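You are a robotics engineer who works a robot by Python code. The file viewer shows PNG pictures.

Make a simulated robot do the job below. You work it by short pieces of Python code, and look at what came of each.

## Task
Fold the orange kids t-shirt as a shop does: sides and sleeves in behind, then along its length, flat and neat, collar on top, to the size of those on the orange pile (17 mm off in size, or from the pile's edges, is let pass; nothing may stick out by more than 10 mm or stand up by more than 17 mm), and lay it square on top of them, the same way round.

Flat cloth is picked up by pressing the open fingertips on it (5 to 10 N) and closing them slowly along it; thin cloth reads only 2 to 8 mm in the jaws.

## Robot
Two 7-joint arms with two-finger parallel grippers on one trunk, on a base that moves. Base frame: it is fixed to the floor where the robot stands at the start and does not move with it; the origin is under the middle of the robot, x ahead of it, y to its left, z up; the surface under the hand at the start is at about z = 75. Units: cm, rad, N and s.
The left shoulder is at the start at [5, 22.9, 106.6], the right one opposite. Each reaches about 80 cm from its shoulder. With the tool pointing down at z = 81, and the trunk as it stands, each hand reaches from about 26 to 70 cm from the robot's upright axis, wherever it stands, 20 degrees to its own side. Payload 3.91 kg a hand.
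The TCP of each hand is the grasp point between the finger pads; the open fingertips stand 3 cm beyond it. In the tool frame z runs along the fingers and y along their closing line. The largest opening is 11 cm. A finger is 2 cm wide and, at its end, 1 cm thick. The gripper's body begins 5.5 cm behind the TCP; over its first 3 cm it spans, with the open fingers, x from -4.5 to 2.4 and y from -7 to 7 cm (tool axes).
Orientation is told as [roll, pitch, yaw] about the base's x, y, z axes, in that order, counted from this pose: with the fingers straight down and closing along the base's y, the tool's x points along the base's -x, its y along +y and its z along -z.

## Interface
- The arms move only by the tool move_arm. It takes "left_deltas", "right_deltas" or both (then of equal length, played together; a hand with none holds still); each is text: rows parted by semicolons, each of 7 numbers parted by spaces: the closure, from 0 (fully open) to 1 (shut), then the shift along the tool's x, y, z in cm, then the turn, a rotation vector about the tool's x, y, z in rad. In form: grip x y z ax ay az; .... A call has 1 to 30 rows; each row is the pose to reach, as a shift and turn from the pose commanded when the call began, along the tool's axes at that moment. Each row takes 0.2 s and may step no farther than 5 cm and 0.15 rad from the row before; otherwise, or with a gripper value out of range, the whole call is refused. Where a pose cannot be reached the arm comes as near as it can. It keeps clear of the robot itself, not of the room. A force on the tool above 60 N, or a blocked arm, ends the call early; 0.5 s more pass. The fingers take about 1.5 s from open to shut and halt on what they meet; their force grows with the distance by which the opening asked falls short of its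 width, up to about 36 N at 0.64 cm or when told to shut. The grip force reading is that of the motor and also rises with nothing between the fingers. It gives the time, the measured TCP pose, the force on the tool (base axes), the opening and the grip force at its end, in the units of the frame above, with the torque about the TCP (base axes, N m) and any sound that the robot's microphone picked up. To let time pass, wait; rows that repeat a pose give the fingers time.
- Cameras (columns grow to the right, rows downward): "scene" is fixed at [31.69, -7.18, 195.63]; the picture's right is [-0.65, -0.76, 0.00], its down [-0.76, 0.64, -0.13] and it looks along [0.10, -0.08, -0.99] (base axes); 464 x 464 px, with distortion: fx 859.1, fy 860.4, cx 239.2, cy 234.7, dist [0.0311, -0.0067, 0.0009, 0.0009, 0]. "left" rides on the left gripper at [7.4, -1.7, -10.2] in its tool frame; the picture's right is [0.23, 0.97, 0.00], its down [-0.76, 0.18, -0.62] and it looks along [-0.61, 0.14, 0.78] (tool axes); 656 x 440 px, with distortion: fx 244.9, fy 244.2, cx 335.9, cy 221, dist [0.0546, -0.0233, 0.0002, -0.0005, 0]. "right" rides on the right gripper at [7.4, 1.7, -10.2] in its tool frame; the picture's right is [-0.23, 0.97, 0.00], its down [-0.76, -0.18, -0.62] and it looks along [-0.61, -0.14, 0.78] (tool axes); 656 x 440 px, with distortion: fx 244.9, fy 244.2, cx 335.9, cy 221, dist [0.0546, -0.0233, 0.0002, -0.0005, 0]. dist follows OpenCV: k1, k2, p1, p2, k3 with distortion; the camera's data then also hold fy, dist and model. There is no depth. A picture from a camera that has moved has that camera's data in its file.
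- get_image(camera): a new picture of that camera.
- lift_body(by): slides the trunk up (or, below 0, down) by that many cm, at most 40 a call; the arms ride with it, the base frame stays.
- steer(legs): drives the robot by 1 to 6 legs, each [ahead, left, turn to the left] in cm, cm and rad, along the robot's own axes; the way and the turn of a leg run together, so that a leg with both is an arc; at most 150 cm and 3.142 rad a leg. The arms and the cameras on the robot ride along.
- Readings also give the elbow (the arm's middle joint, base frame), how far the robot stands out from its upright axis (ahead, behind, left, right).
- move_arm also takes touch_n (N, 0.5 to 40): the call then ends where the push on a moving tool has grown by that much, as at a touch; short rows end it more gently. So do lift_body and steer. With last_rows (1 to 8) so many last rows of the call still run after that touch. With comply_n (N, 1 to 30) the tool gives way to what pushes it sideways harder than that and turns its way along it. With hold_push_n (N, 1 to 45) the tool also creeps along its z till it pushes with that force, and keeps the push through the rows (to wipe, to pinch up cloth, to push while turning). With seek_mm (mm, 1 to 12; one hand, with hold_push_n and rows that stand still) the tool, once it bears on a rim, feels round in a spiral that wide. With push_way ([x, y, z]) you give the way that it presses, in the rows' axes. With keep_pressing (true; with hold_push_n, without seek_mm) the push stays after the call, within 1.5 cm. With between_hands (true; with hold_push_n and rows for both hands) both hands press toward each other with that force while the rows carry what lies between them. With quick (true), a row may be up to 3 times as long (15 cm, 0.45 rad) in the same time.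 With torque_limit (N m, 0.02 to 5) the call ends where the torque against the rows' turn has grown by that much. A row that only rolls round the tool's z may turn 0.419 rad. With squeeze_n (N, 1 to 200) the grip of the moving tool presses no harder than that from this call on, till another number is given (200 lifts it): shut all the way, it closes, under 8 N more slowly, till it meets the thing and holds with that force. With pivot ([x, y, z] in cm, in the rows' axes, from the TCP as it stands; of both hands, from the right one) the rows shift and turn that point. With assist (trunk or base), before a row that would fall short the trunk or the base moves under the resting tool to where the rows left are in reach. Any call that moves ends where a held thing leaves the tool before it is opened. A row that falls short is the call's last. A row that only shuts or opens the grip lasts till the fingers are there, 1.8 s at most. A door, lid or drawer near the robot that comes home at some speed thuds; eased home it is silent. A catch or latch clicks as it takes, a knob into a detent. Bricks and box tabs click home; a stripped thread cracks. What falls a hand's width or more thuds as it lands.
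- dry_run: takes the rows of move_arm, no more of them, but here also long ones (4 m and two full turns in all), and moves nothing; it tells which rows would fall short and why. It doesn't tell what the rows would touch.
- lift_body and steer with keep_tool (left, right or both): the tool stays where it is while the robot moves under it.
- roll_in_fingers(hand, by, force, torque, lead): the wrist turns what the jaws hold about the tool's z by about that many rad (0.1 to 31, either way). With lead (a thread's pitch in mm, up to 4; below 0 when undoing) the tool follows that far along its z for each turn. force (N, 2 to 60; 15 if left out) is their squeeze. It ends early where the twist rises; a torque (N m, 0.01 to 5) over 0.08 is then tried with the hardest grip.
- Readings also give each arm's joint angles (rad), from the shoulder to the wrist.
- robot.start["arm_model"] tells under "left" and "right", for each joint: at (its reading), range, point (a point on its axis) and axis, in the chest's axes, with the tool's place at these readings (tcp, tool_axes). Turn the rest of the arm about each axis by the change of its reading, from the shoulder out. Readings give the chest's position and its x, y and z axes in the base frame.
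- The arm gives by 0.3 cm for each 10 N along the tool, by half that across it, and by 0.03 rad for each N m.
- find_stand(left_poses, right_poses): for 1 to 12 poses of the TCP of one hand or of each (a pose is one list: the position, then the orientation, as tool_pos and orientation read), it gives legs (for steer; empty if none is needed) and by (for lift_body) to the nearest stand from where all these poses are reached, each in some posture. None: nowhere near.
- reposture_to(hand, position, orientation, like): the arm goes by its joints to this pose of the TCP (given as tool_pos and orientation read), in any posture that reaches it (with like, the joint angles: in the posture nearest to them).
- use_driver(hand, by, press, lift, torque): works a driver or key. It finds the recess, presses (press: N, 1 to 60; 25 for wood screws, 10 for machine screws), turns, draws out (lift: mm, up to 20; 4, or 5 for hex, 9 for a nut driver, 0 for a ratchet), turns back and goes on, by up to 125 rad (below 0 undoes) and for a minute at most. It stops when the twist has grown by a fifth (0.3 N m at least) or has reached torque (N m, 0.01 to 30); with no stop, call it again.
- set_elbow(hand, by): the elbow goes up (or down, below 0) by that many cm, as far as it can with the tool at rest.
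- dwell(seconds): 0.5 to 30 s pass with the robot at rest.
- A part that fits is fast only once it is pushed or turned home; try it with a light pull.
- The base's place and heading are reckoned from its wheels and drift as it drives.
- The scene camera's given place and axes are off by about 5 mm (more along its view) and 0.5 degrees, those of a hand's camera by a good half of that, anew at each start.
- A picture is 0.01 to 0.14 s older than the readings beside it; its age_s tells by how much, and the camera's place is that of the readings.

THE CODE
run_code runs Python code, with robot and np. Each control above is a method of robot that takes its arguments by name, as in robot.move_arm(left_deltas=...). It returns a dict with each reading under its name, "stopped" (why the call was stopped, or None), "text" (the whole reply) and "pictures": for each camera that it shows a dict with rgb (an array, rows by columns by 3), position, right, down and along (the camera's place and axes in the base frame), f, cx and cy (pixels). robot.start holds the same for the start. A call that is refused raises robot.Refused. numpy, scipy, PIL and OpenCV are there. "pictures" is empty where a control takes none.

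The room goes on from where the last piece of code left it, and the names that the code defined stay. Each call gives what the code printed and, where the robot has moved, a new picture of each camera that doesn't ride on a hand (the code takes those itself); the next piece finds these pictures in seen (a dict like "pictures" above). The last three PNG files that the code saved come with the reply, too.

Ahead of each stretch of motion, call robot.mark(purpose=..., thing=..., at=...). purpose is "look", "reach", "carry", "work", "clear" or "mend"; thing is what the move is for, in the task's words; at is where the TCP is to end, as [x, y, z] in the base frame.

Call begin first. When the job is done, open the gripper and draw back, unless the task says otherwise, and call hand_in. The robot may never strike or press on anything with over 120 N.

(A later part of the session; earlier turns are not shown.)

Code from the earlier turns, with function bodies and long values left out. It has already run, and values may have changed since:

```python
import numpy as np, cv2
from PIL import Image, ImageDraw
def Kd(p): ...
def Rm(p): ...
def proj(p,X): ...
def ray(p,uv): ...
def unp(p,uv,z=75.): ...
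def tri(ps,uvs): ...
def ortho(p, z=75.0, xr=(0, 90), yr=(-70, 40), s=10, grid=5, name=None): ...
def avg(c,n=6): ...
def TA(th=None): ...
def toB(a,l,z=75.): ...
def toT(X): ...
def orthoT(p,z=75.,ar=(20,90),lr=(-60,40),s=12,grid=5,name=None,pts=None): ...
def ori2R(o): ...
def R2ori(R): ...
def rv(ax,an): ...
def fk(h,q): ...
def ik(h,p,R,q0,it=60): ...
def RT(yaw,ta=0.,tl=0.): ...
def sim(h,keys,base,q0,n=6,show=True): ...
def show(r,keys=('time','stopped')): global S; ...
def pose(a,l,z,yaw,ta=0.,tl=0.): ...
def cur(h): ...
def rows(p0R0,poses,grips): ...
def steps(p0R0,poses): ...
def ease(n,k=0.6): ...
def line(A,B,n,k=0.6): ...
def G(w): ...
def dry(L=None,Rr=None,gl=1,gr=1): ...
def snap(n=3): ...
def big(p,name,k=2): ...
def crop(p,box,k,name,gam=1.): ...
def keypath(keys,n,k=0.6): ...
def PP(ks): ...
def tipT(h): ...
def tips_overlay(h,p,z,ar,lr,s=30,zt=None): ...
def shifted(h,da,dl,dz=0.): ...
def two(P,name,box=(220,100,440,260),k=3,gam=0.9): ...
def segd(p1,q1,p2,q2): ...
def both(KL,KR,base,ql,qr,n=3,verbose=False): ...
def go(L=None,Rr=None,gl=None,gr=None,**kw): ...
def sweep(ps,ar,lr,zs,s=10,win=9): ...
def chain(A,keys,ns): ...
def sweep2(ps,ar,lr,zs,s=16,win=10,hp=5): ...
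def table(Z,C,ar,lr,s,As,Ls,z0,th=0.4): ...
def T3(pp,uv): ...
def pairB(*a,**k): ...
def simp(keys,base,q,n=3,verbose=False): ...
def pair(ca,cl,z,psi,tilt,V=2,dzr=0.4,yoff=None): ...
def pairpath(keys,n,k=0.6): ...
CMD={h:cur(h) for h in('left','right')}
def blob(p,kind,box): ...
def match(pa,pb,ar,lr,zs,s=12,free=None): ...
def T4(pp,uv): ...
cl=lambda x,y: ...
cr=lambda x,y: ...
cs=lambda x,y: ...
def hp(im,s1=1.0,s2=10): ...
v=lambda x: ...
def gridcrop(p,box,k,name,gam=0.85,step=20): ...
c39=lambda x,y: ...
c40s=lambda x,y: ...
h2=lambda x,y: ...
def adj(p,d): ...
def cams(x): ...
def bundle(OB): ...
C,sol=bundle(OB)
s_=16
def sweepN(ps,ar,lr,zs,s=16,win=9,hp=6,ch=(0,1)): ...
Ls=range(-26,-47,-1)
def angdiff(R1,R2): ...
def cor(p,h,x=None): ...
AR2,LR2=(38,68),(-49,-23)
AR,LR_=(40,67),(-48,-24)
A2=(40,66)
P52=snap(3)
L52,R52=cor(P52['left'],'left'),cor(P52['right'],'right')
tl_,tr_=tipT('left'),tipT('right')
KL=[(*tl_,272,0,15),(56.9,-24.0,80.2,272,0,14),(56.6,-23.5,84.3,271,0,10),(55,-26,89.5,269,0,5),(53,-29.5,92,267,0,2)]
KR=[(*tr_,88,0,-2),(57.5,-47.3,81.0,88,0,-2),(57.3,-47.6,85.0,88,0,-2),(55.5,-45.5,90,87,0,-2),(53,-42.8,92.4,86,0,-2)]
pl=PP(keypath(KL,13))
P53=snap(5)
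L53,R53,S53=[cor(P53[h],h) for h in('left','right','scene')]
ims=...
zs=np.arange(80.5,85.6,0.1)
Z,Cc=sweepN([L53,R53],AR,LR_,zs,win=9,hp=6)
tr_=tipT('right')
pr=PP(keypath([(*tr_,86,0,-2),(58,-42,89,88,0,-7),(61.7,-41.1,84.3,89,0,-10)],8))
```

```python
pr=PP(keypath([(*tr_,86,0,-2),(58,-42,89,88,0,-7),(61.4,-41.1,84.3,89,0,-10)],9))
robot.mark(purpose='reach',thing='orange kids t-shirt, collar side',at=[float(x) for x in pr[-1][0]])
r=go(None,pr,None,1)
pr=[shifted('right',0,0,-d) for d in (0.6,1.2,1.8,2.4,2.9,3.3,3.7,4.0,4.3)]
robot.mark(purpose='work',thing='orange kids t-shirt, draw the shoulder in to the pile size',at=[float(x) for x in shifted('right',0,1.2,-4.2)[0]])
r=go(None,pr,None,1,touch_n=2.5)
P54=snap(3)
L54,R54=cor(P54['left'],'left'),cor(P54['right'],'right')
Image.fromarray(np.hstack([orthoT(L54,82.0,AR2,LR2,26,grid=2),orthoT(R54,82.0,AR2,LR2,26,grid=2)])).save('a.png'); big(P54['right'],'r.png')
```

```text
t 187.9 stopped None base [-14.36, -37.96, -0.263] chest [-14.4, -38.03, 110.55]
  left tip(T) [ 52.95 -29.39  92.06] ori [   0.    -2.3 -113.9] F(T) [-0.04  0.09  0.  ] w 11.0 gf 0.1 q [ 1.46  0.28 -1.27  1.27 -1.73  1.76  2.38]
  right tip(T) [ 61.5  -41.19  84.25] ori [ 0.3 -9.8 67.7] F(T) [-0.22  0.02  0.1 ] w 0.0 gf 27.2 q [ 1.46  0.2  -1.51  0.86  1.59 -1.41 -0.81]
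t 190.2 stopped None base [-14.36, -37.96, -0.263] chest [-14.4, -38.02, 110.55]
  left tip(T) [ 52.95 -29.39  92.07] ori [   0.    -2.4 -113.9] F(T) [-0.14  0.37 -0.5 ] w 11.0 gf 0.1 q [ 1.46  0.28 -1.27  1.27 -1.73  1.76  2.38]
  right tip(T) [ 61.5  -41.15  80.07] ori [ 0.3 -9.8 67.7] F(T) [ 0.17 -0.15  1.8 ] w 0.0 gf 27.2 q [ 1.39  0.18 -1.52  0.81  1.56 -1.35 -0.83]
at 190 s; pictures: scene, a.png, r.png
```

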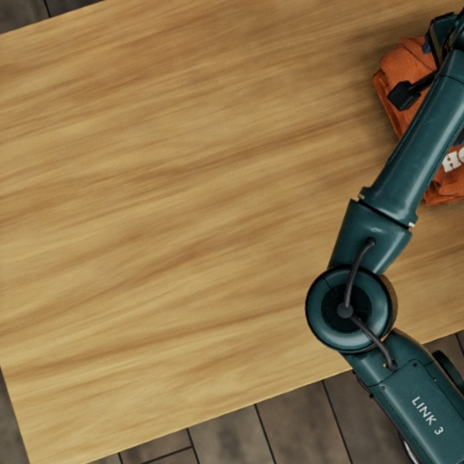

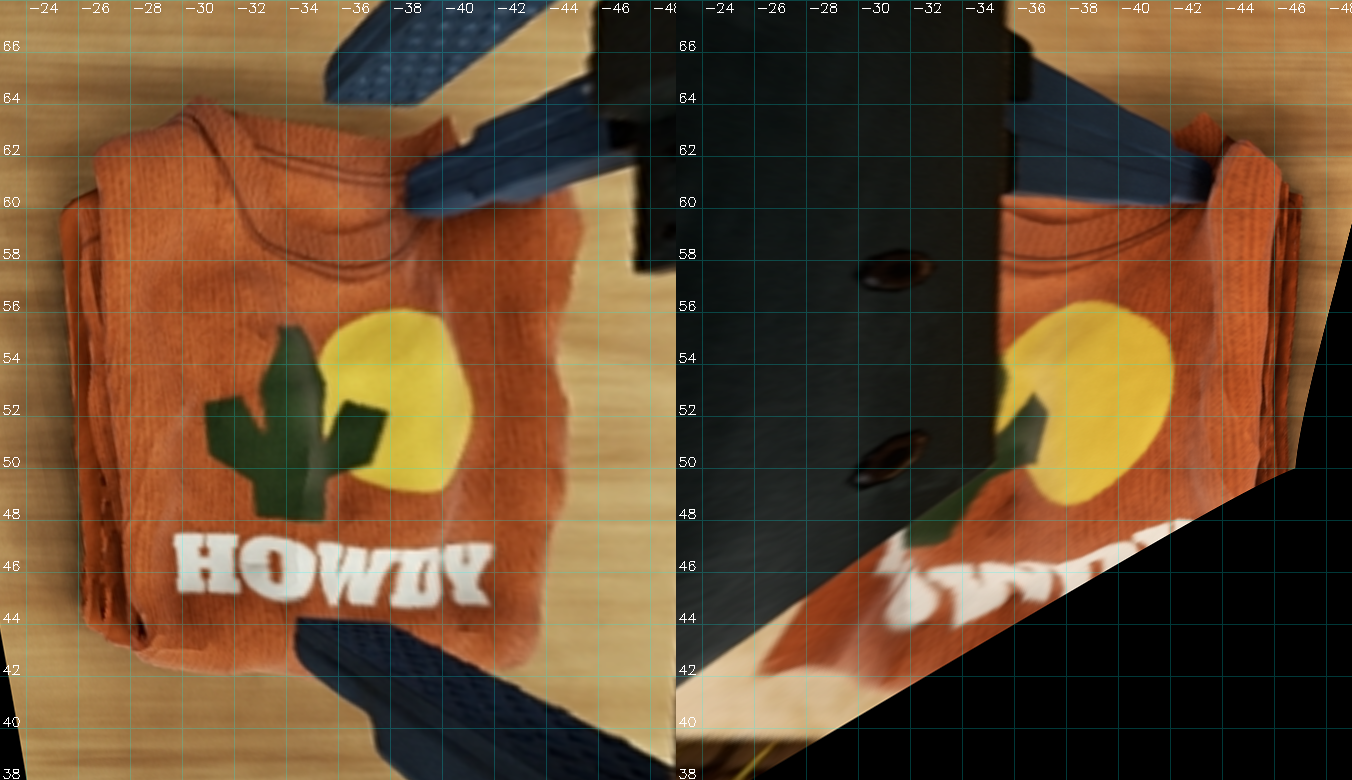

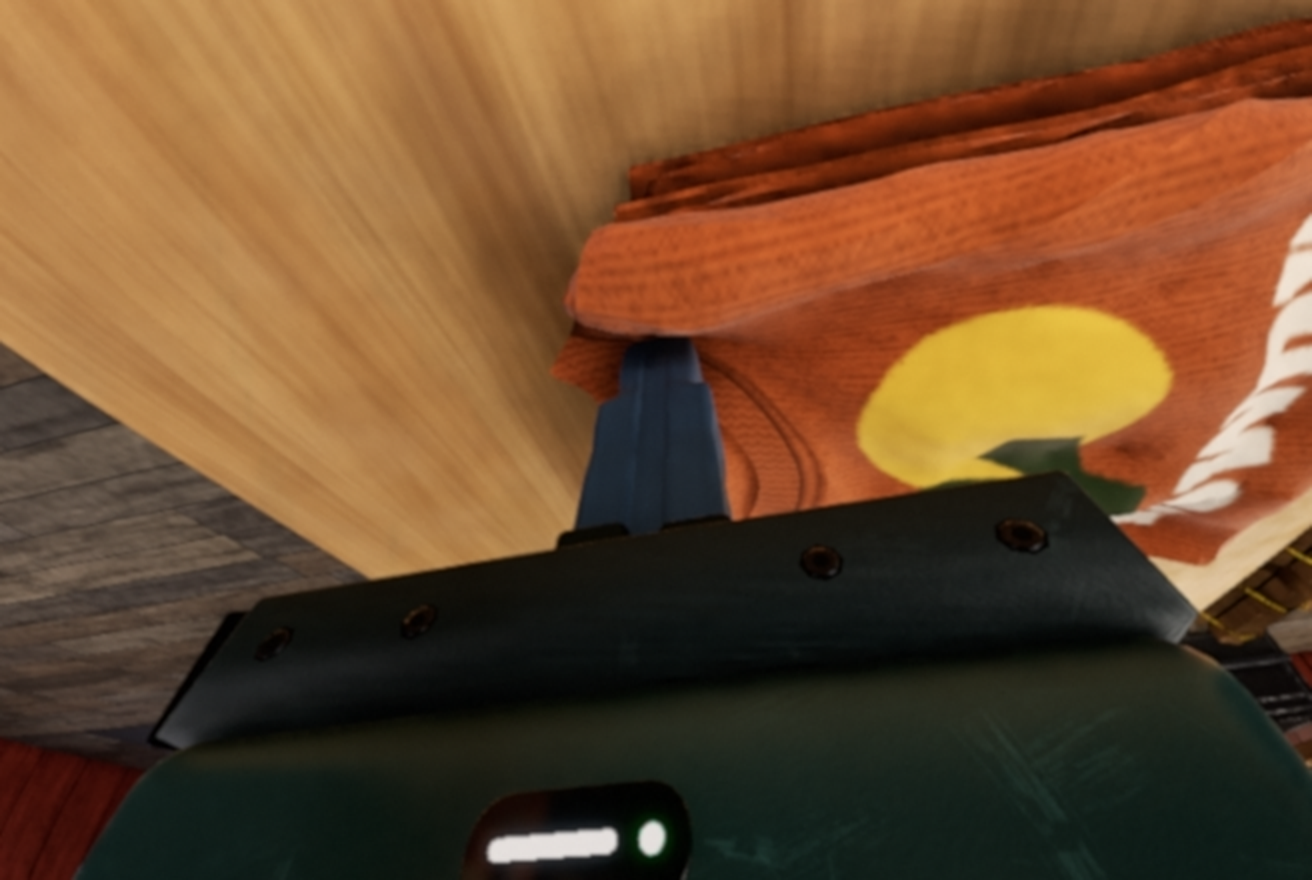

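```python
pr=[shifted('right',0,d,0.05) for d in (0.25,0.6,1.0,1.3)]
r=go(None,pr,None,1)
P55=snap(3)
L55,R55=cor(P55['left'],'left'),cor(P55['right'],'right')
Image.fromarray(np.hstack([orthoT(L55,82.0,AR2,LR2,26,grid=2),orthoT(R55,82.0,AR2,LR2,26,grid=2)])).save('a.png')
ims=[orthoT(L54,81.2,A2,(-31,-24),36,grid=1),orthoT(L55,81.2,A2,(-31,-24),36,grid=1),orthoT(R54,81.2,A2,(-48,-41),36,grid=1),orthoT(R55,81.2,A2,(-48,-41),36,grid=1)]
Image.fromarray(np.hstack(ims)).save('b.png')
```

```text
t 191.2 stopped None base [-14.36, -37.96, -0.263] chest [-14.4, -38.02, 110.55]
  left tip(T) [ 52.95 -29.39  92.07] ori [   0.    -2.4 -113.9] F(T) [-0.2   0.24 -0.3 ] w 11.0 gf 0.1 q [ 1.46  0.28 -1.27  1.27 -1.73  1.76  2.38]
  right tip(T) [ 61.46 -39.88  80.05] ori [ 0.4 -9.7 67.7] F(T) [ 0.27 -0.97  1.2 ] w 0.0 gf 26.6 q [ 1.39  0.14 -1.51  0.77  1.55 -1.36 -0.83]
at 193 s; pictures: scene, a.png, b.png
```

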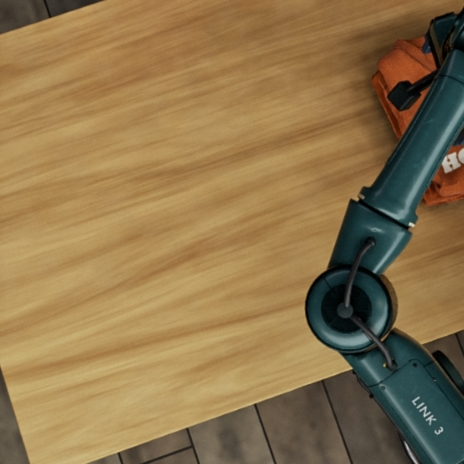

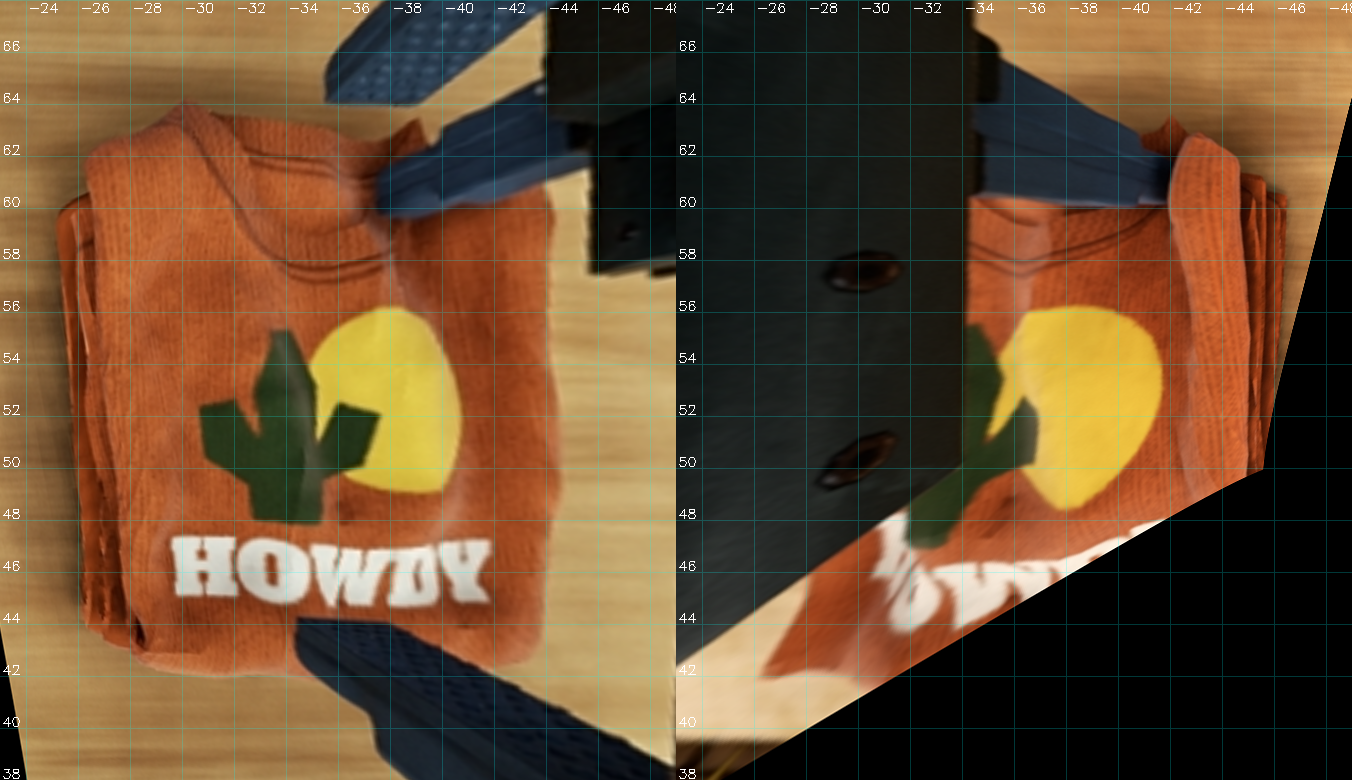

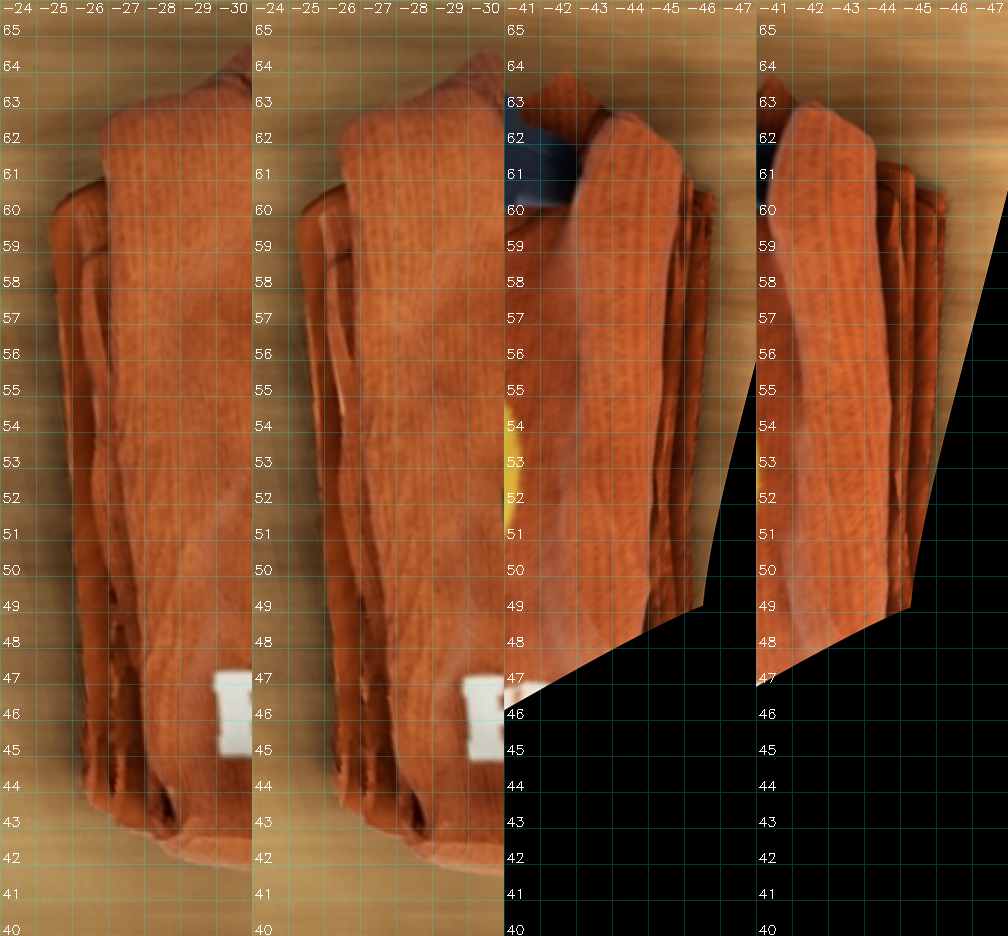

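```python
tr_=tipT('right')
pr=PP(keypath([(*tr_,89,0,-10),(61.45,-39.9,83,89,0,-10),(60.5,-40.6,87,88,0,-8),(53,-42.8,92.4,86,0,-2)],12))
robot.mark(purpose='clear',thing='orange kids t-shirt',at=[float(x) for x in pr[-1][0]])
r=go(None,pr,None,[1]*5+[0]*7)
P56=snap(5)
L56,R56,S56=[cor(P56[h],h) for h in('left','right','scene')]
Image.fromarray(np.hstack([orthoT(L56,82.0,AR2,LR2,26,grid=2),orthoT(R56,82.0,AR2,LR2,26,grid=2)])).save('a.png')
ims=[orthoT(C['36L'],79.8,A2,(-31,-24),36,grid=1),orthoT(L56,81.2,A2,(-31,-24),36,grid=1),orthoT(S56,81.2,A2,(-31,-24),36,grid=1),
     orthoT(C['36R'],79.8,A2,(-48,-41),36,grid=1),orthoT(R56,81.6,A2,(-48,-41),36,grid=1)]
Image.fromarray(np.hstack(ims)).save('b.png')
Image.fromarray(np.hstack([gridcrop(P56['left'],(200,40,460,270),3.2,None),gridcrop(P56['right'],(205,40,475,270),3.2,None)])).save('c.png')
Z,Cc=sweepN([L56,R56],AR,LR_,zs,win=9,hp=6); table(Z,Cc,AR,LR_,s_,range(64,41,-1),Ls,80.7,0.6)
```

```text
t 195.4 stopped None base [-14.36, -37.96, -0.263] chest [-14.39, -38.01, 110.34]
  left tip(T) [ 52.96 -29.37  92.09] ori [   0.2   -1.9 -113.9] F(T) [-0.13  0.06 -0.2 ] w 11.0 gf 0.0 q [ 1.47  0.27 -1.27  1.27 -1.73  1.77  2.38]
  right tip(T) [ 52.96 -42.79  92.38] ori [-0.2 -2.2 65.2] F(T) [ 0.   0.  -0.1] w 11.0 gf 0.1 q [ 1.63  0.38 -1.53  1.39  1.63 -1.61 -0.39]
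      -26  -27  -28  -29  -30  -31  -32  -33  -34  -35  -36  -37  -38  -39  -40  -41  -42  -43  -44  -45  -46
  64   .    .    .    .   4.2  4.0   .    .    .    .    .    .    .    .    .    .    .    .    .    .    . 
  63  0.7  0.8   .    .    .  -0.2   .    .   0.4 -0.1 -0.1 -0.1 -0.2 -0.2   .    .    .    .    .    .   2.9
  62   .    .    .    .   1.7  1.7   .    .   0.5  0.5  0.5  0.2 -0.0 -0.1   .   0.1   .    .    .    .    . 
  61   .    .    .    .   1.7  1.7  1.7   .   0.7  0.6  0.6  0.6   .    .   0.1 -0.0   .    .    .    .    . 
  60   .    .    .    .    .   1.8   .    .   0.8  0.7  1.1  0.9  0.7   .   0.2  0.1   .    .    .    .    . 
  59   .   3.8   .    .    .    .   1.5  1.3  1.1  0.8  1.1  1.1   .    .   0.3  0.3   .    .    .    .    . 
  58   .   3.9   .    .    .    .   1.4  1.3  1.1  0.8  1.0  1.3   .    .    .    .    .    .    .    .   4.4
  57   .   3.9   .    .    .    .   1.5  1.4  1.1  0.9  1.1  1.4  1.5  1.2   .    .    .    .    .   4.4  4.4
  56   .   4.0   .    .    .    .    .   2.1  1.2  1.0  1.0  1.3  1.5  1.3  1.2   .    .   1.0   .   4.4  4.4
  55   .    .    .    .    .    .   2.3  2.2   .   1.1  1.0  1.1  1.4  1.3  1.0  0.9  0.8   .    .   4.4  4.4
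  54   .    .    .    .    .    .   2.2  2.2   .   1.2  1.1  1.1  1.8   .   0.8  0.8  0.8   .    .   4.4  4.4
  53   .    .    .    .    .    .    .   2.0   .   1.2  1.2  1.1  1.6   .   0.8  0.8  0.8   .    .   4.4  4.4
  52   .    .    .    .   0.9   .    .   2.0   .   1.3  1.2  1.5  1.6  1.6  0.9  0.9  0.9   .    .   4.4  4.4
  51   .    .    .   3.8  0.9  0.9 -0.0   .    .   1.4  1.3  1.5  1.5  1.5  1.1  1.0  1.0   .    .   4.4  4.4
  50   .   4.6   .    .   0.9  0.9   .    .    .    .   1.4  1.5  1.5  1.6  1.5   .    .    .    .   4.3  4.3
  49   .   4.7   .    .    .   0.9  1.2  1.1   .    .   1.6  1.4  1.5  1.8  1.6  1.5  1.4   .    .   4.3  4.3
  48  4.8  4.8   .    .   0.9  0.8  1.1  1.1  2.1  2.1  1.9  1.8  1.8  1.4  1.3  1.4  1.3   .    .   4.3  4.3
  47   .   4.8   .    .   0.8  0.8  1.0   .   2.2  2.1  1.9  1.6  1.5  1.3  1.2  0.8  0.9  1.0   .   4.3  4.3
  46   .    .    .    .   0.9  1.9   .    .   0.8   .    .   1.4  1.4  1.3   .   0.8  0.8  0.8   .   4.3  4.3
  45   .    .    .    .   1.0   .    .    .    .    .    .    .    .   1.3  0.9  0.9  1.0  1.0   .   4.4  4.4
  44   .    .    .    .    .    .    .    .    .    .    .    .    .    .    .    .   1.0  1.0   .    .    . 
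  43   .    .    .    .    .    .    .    .    .    .    .    .    .    .    .    .    .    .    .    .    . 
  42   .    .    .    .    .    .    .    .    .    .    .    .    .    .    .    .    .    .    .    .   2.4
at 195 s; pictures: scene, a.png, b.png, c.png
```

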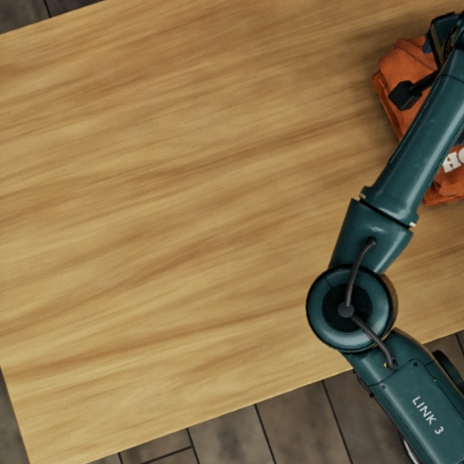

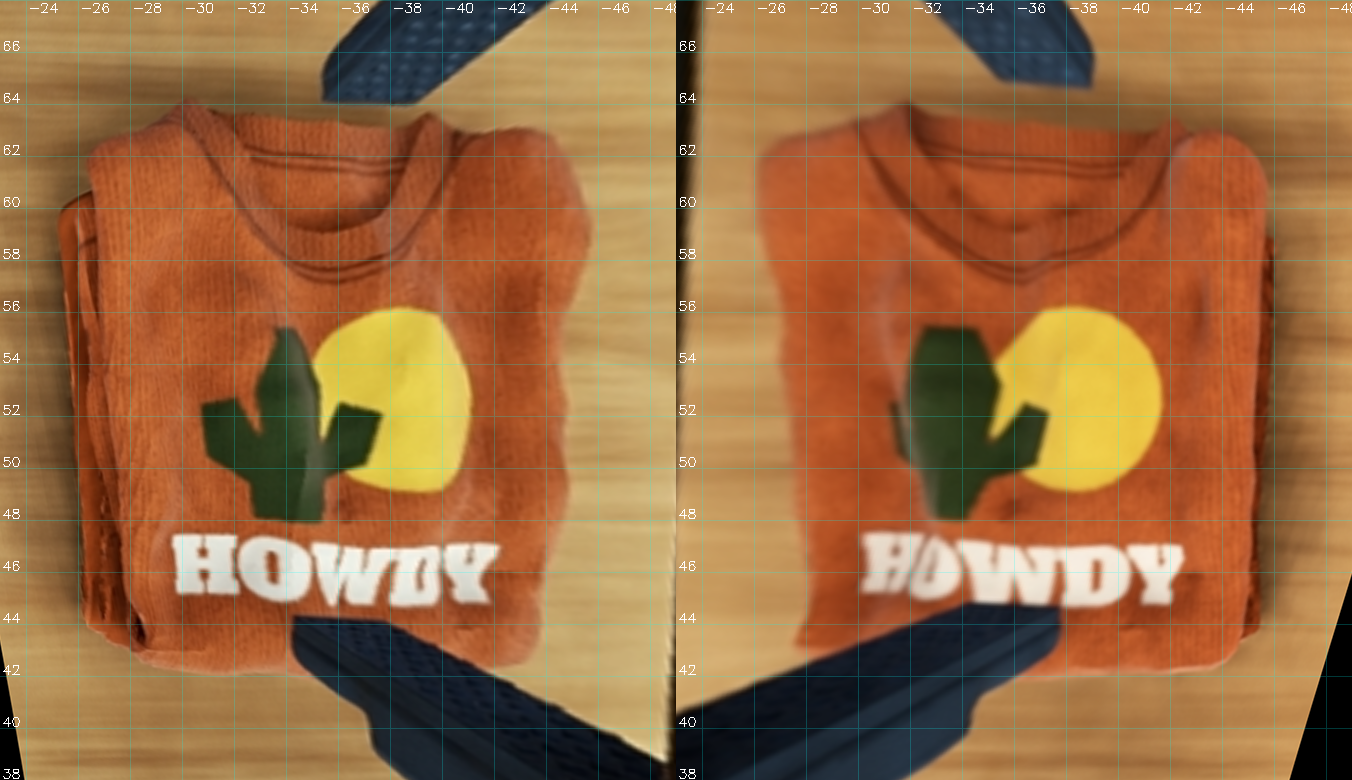

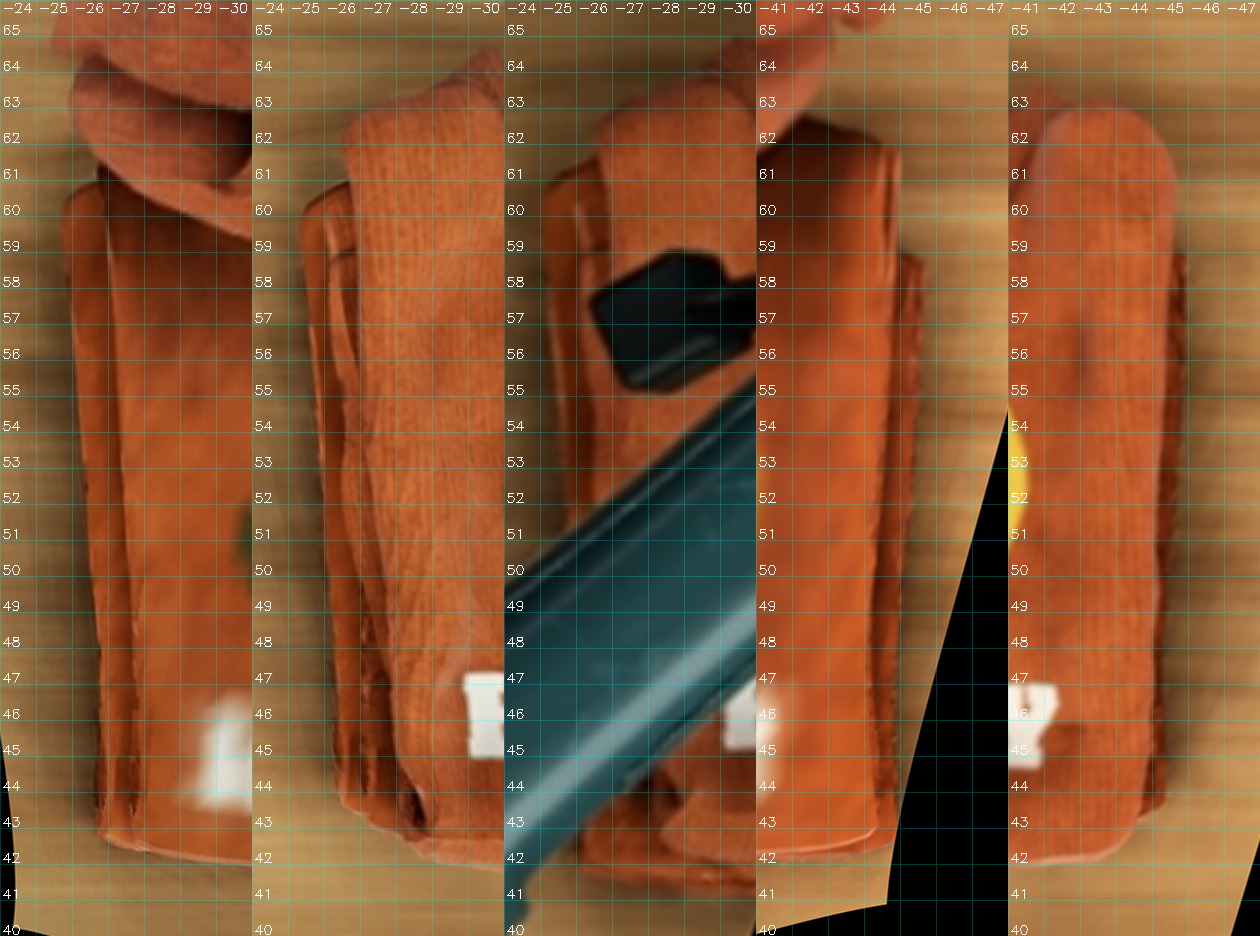

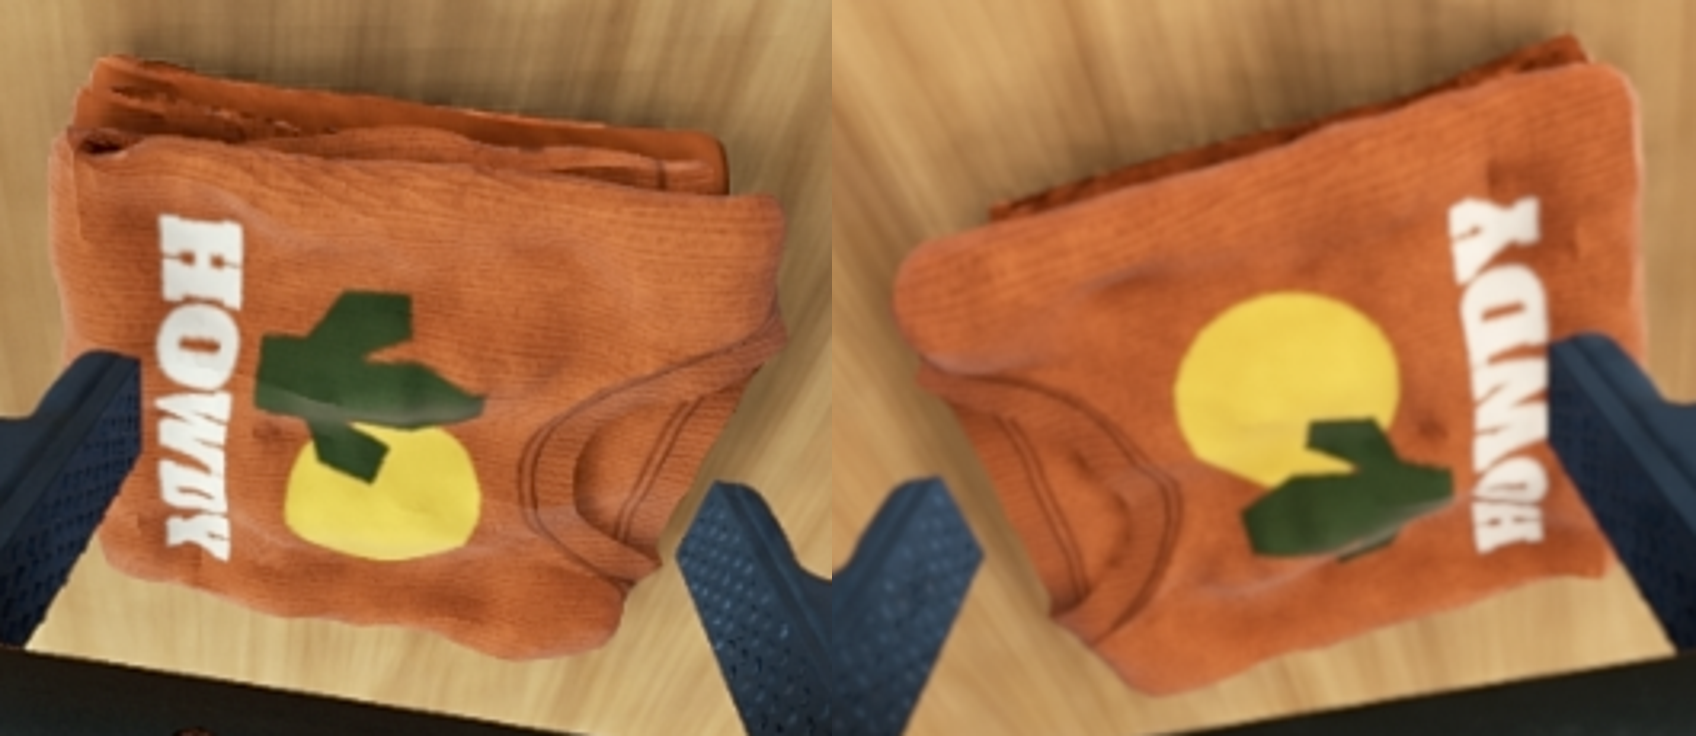

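```python
tl_,tr_=tipT('left'),tipT('right')
pl=PP(keypath([(*tl_,267,0,2),(45,-28,97,267,-6,2),(37,-26,101,267,-12,2)],9))
pr=PP(keypath([(*tr_,86,0,-2),(45,-44.3,97.4,86,-6,-2),(37,-46,101.4,86,-12,-2)],9))
chk=robot.dry_run(left_deltas=rows(CMD['left'],pl,0),right_deltas=rows(CMD['right'],pr,0))['text']; print(chk)
if 'every row is in reach' in chk:
    robot.mark(purpose='clear',thing='orange kids t-shirt on the orange pile',at=[float(x) for x in pl[-1][0]])
    r=go(pl,pr,0,0)
    P57=snap(5)
    L57,R57,S57=[cor(P57[h],h) for h in('left','right','scene')]
    Image.fromarray(np.hstack([orthoT(L57,81.8,AR2,LR2,22,grid=2),orthoT(R57,81.8,AR2,LR2,22,grid=2),orthoT(S57,81.8,AR2,(-42,-23),22,grid=2)])).save('a.png')
    big(P57['left'],'l.png'); big(P57['right'],'r.png')
```

```text
every row is in reach
t 197.7 stopped None base [-14.36, -37.96, -0.263] chest [-14.39, -38.03, 110.43]
  left tip(T) [ 37.01 -26.   100.98] ori [  12.2   -1.3 -114.4] F(T) [-0.06 -0.13 -0.4 ] w 11.0 gf 0.0 q [ 1.7   0.67 -1.28  2.14 -1.48  1.75  2.88]
  right tip(T) [ 37.08 -46.02 101.4 ] ori [-11.8  -2.8  65.3] F(T) [-0.28 -0.11 -0.2 ] w 11.0 gf 0.0 q [ 1.84  0.61 -1.4   2.16  1.73 -1.7   0.17]
at 198 s; pictures: scene, a.png, l.png, r.png
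```

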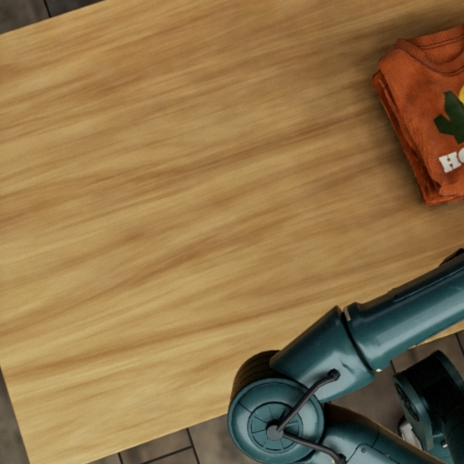

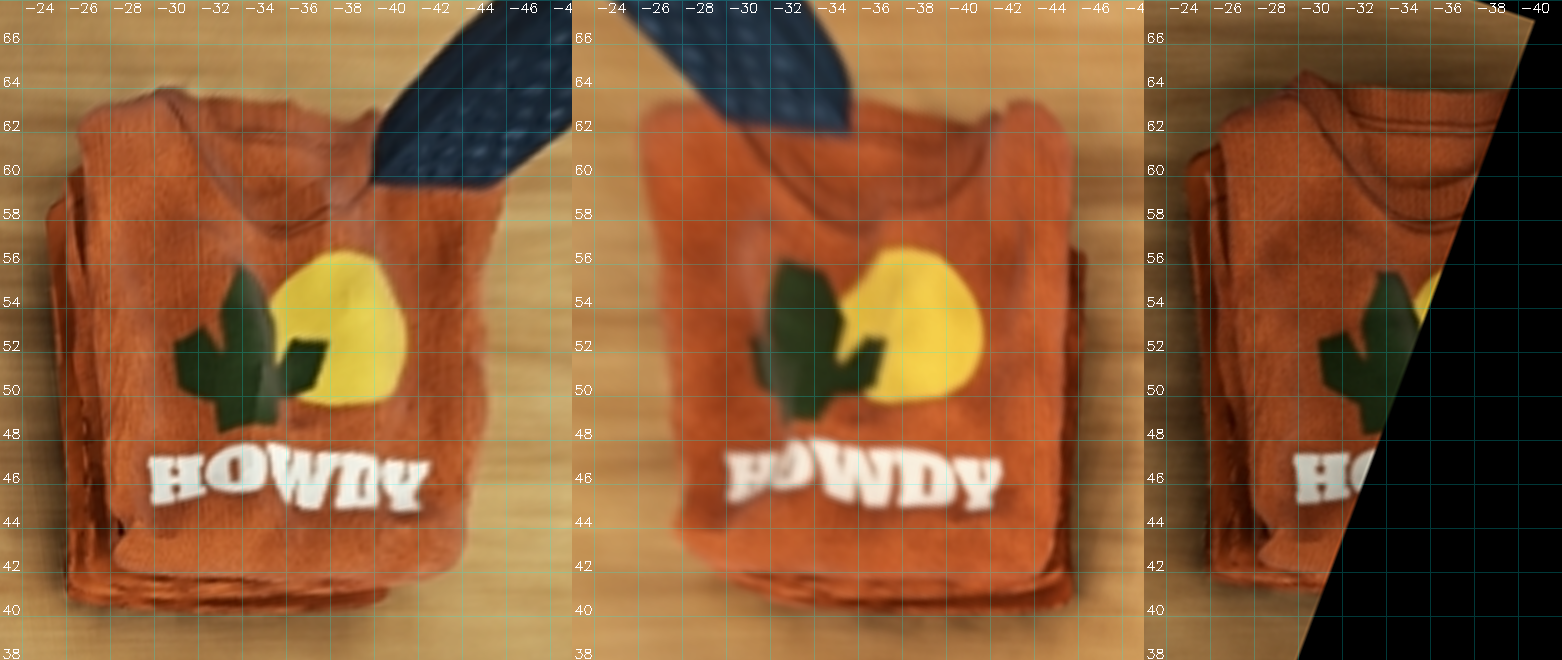

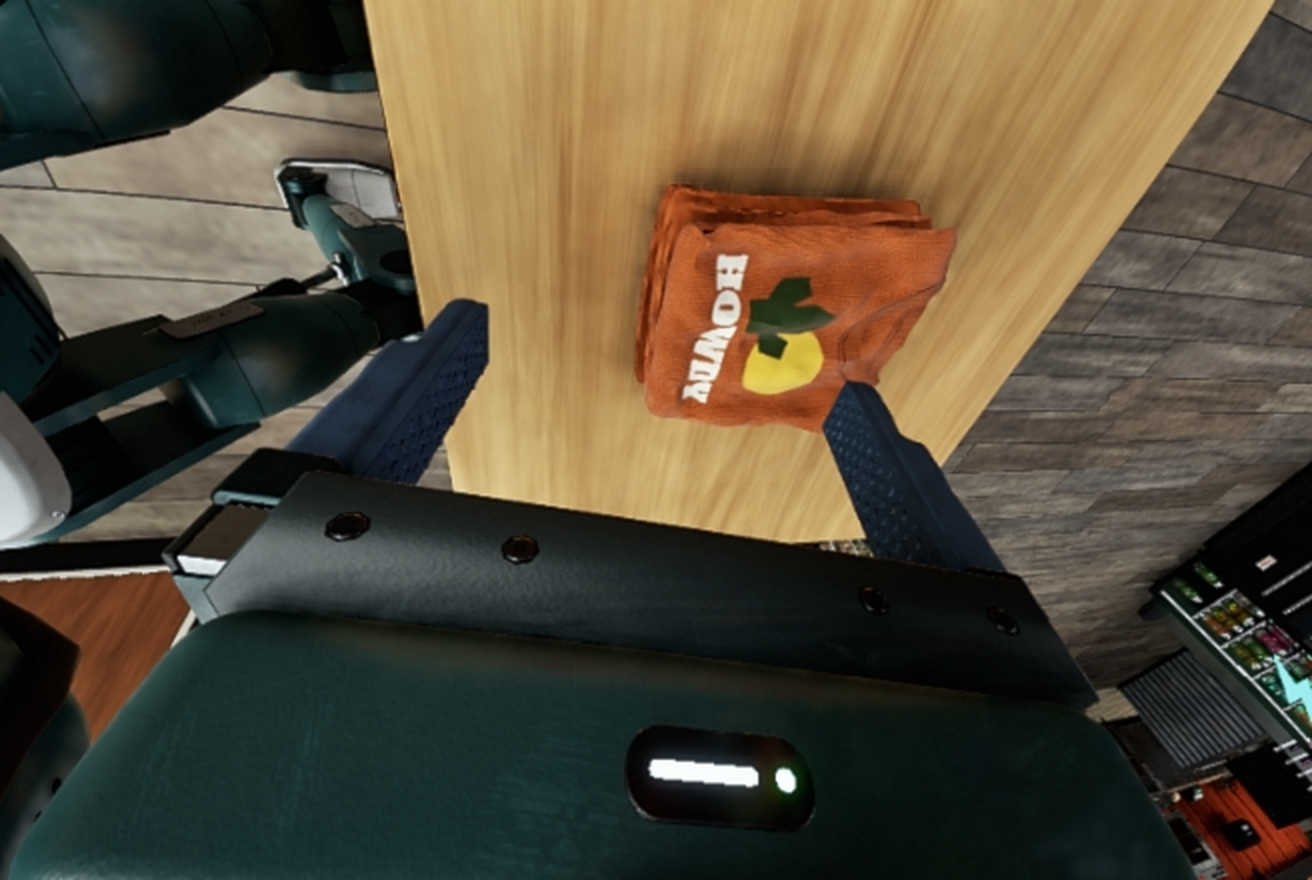

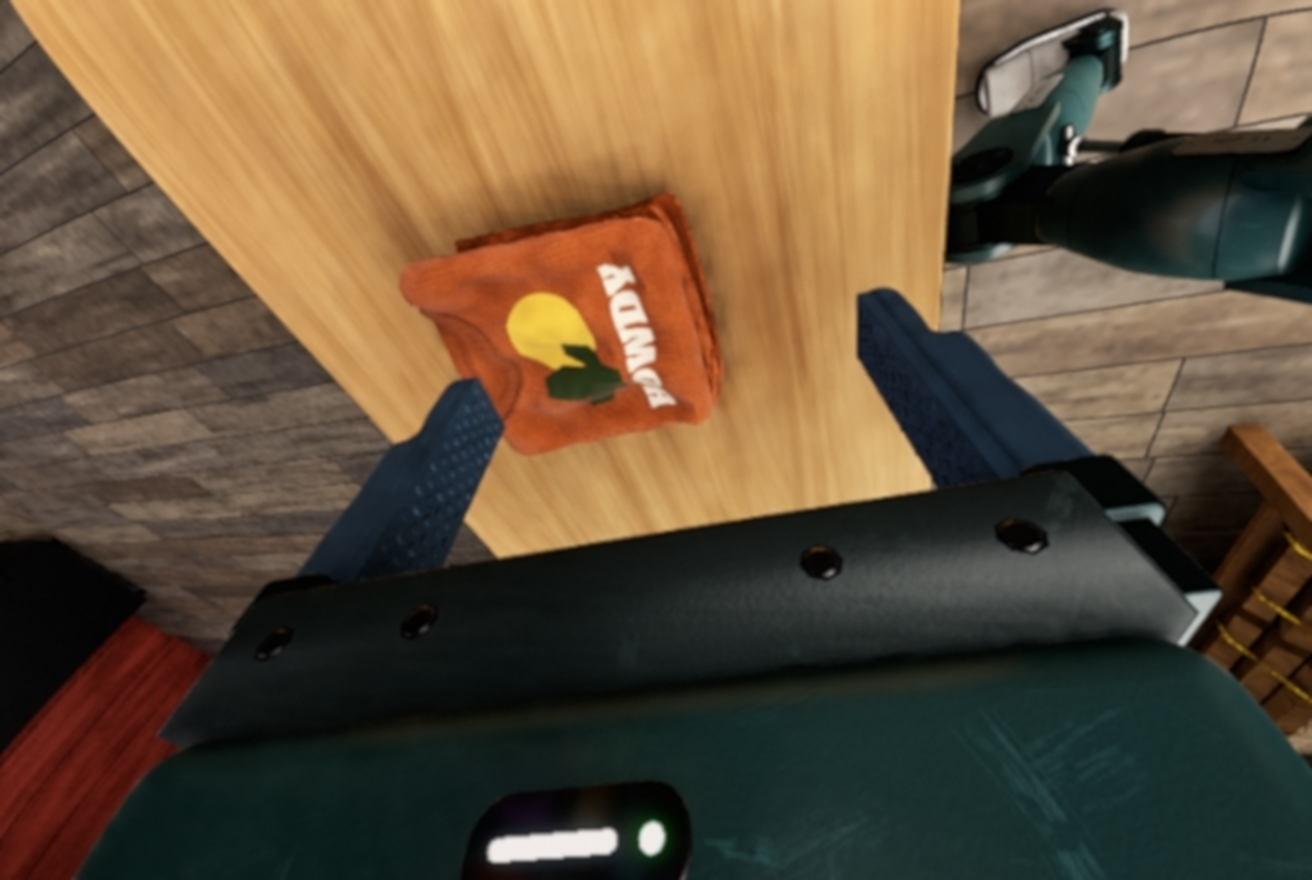

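```python
for n,ps in(('L56/L57',[L56,L57]),('L57/R57',[L57,R57])):
    Z,Cc=sweepN(ps,AR,LR_,zs,win=9,hp=5); print(n); table(Z,Cc,AR,LR_,s_,list(range(63,41,-1)),range(-27,-46,-1),80.7,0.65)
gridcrop(P57['left'],(305,80,490,225),7,'l.png',0.8); gridcrop(P57['right'],(190,85,375,235),7,'r.png',0.8)
```

```text
L56/L57
      -27  -28  -29  -30  -31  -32  -33  -34  -35  -36  -37  -38  -39  -40  -41  -42  -43  -44  -45
  63   .    .    .    .    .    .    .    .    .    .    .    .    .    .    .    .    .    .    . 
  62   .    .    .    .    .    .    .    .   1.0   .    .    .    .    .    .    .    .    .    . 
  61   .    .    .   2.4  2.3   .    .    .   1.0  1.0   .    .    .    .    .    .    .    .    . 
  60   .    .    .    .    .    .    .    .    .    .    .    .    .    .    .    .    .    .    . 
  59  1.0  1.0   .    .    .    .    .    .    .    .    .    .    .    .    .    .    .    .    . 
  58  1.0  0.9   .    .    .    .   1.8   .    .    .    .    .    .    .    .    .    .    .    . 
  57  1.1  1.0   .    .    .   2.0  1.9  1.5  1.2   .   1.5  1.7   .    .    .    .    .    .   1.3
  56  1.2  1.1   .    .    .   2.2  2.0  1.7  1.3  1.2  1.5  1.8  1.8  1.8   .    .    .    .    . 
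  55   .    .    .    .    .   2.2  2.0  1.7  1.2  1.0  1.3  1.7  1.8  1.9  1.8   .    .    .    . 
  54 -0.2   .    .    .   1.4  2.2  2.1  1.8  1.4  1.2  1.4  1.6  2.0  2.2  2.2   .    .    .    . 
  53   .   1.9   .   1.2  1.2  2.3  2.3  1.8  1.4  1.3  1.5  1.6  1.6  0.9 -0.2 -0.2 -0.2   .    . 
  52   .   1.8   .   1.2  1.2  2.4  2.4  1.7  1.1  1.2  1.4  1.5  1.4  0.8  0.4  0.2 -0.1   .    . 
  51  0.4  1.2   .   1.4  1.2  1.2  2.3  1.8  1.4  1.3  1.4  1.3  1.3  1.2  0.8  0.6   .    .    . 
  50   .   1.1   .   1.2  1.2  1.3  1.5  1.9  1.5  1.4  1.4  1.6  2.0   .    .    .    .    .    . 
  49   .    .    .    .   1.2  1.4  1.8  2.3   .   1.5  1.5  1.9  2.0   .    .    .    .    .   0.8
  48   .   1.7  1.0  0.9  0.9  1.0   .   2.3  2.3   .   1.9  1.9  1.9   .   1.1  1.1   .    .    . 
  47   .   0.6  0.9  0.9  0.9  0.9   .   2.3  2.2  2.0  1.9  1.9   .    .   1.1  1.0  0.9   .    . 
  46   .   0.8  1.1  1.0  1.0   .   2.1  2.2  2.1   .   1.3  1.2   .    .   0.9   .   0.7  0.7  0.3
  45   .   1.1  1.3  1.1  1.2  1.7  2.2   .    .    .    .    .   1.4   .   1.1  1.1   .    .    . 
  44   .    .   1.5   .    .    .    .    .    .    .    .    .    .    .    .   1.2   .    .    . 
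  43   .    .   1.7   .    .    .    .    .    .    .    .    .    .    .    .    .    .    .   0.2
  42   .    .    .    .    .    .    .    .    .    .    .    .    .    .    .    .    .    .    . 
L57/R57
      -27  -28  -29  -30  -31  -32  -33  -34  -35  -36  -37  -38  -39  -40  -41  -42  -43  -44  -45
  63   .    .    .    .    .    .    .    .    .    .  -0.2   .    .    .    .    .    .    .    . 
  62   .    .    .    .    .    .    .    .    .    .  -0.1   .    .    .    .    .    .    .    . 
  61   .    .    .    .    .    .    .    .    .    .    .    .    .    .    .    .    .    .    . 
  60  1.0   .    .    .    .    .    .    .    .    .    .    .    .    .    .    .    .    .    . 
  59  0.9   .    .    .    .    .    .    .    .    .    .    .    .    .    .    .    .    .    . 
  58   .    .    .    .    .    .   1.3  1.1  0.8  0.9   .    .    .    .    .    .    .    .    . 
  57   .    .    .    .    .    .    .    .   1.0   .    .   1.7  1.1  1.1   .    .    .    .    . 
  56   .    .    .    .    .    .    .    .   1.1  1.2  1.5  1.6  1.2  1.2  1.1   .    .    .    . 
  55   .    .    .    .    .   2.3  2.2   .    .   1.1  1.1  1.6  1.3  1.0  0.9  0.8   .    .    . 
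  54   .    .    .    .    .   2.2  2.2   .   1.2  1.2  1.1   .    .   0.8  0.8  0.8   .    .    . 
  53   .    .    .    .    .   2.1  2.1   .   1.3  1.2   .   1.7   .   0.9  0.9  0.9   .    .    . 
  52   .    .    .   0.9  0.9   .   2.1   .   1.4  1.3  1.7  1.7  1.6  1.1  1.0  1.0   .    .    . 
  51   .    .    .   0.9  0.9  0.9   .    .    .    .   1.7  1.7  1.7   .   1.1  1.0   .    .    . 
  50   .    .    .    .   0.8   .    .    .    .   1.6  1.6  1.6  1.9  1.7   .    .    .    .    . 
  49   .    .    .    .    .    .    .    .    .    .   1.6  1.7  2.2  1.8   .    .    .    .    . 
  48   .    .    .    .    .    .    .    .    .  -0.2  1.9  2.3  1.3  1.3  1.2  1.1   .    .    . 
  47   .    .    .   0.8   .    .    .    .   2.1  2.0   .   1.6  1.4  1.3   .   1.0  1.1   .    . 
  46   .    .    .   0.9   .    .    .   2.1  2.1   .   1.5  1.5  1.4   .   0.9  0.9  0.9   .    . 
  45   .    .    .   1.0   .   1.8  1.9  2.2  2.1   .   1.4  1.4  1.4  1.0  0.9  1.0  1.0   .    . 
  44   .    .    .    .    .   1.8  2.0  2.2   .   1.4  1.4  1.4  1.5  1.1  1.1  1.2   .    .    . 
  43   .    .    .    .    .    .    .    .    .    .   2.8  4.7  4.8  3.7  1.8   .    .    .    . 
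  42   .    .    .    .    .    .    .  -0.2 -0.2   .    .  -0.2 -0.2   .    .    .    .    .    .
at 198 s; pictures: l.png, r.png
```

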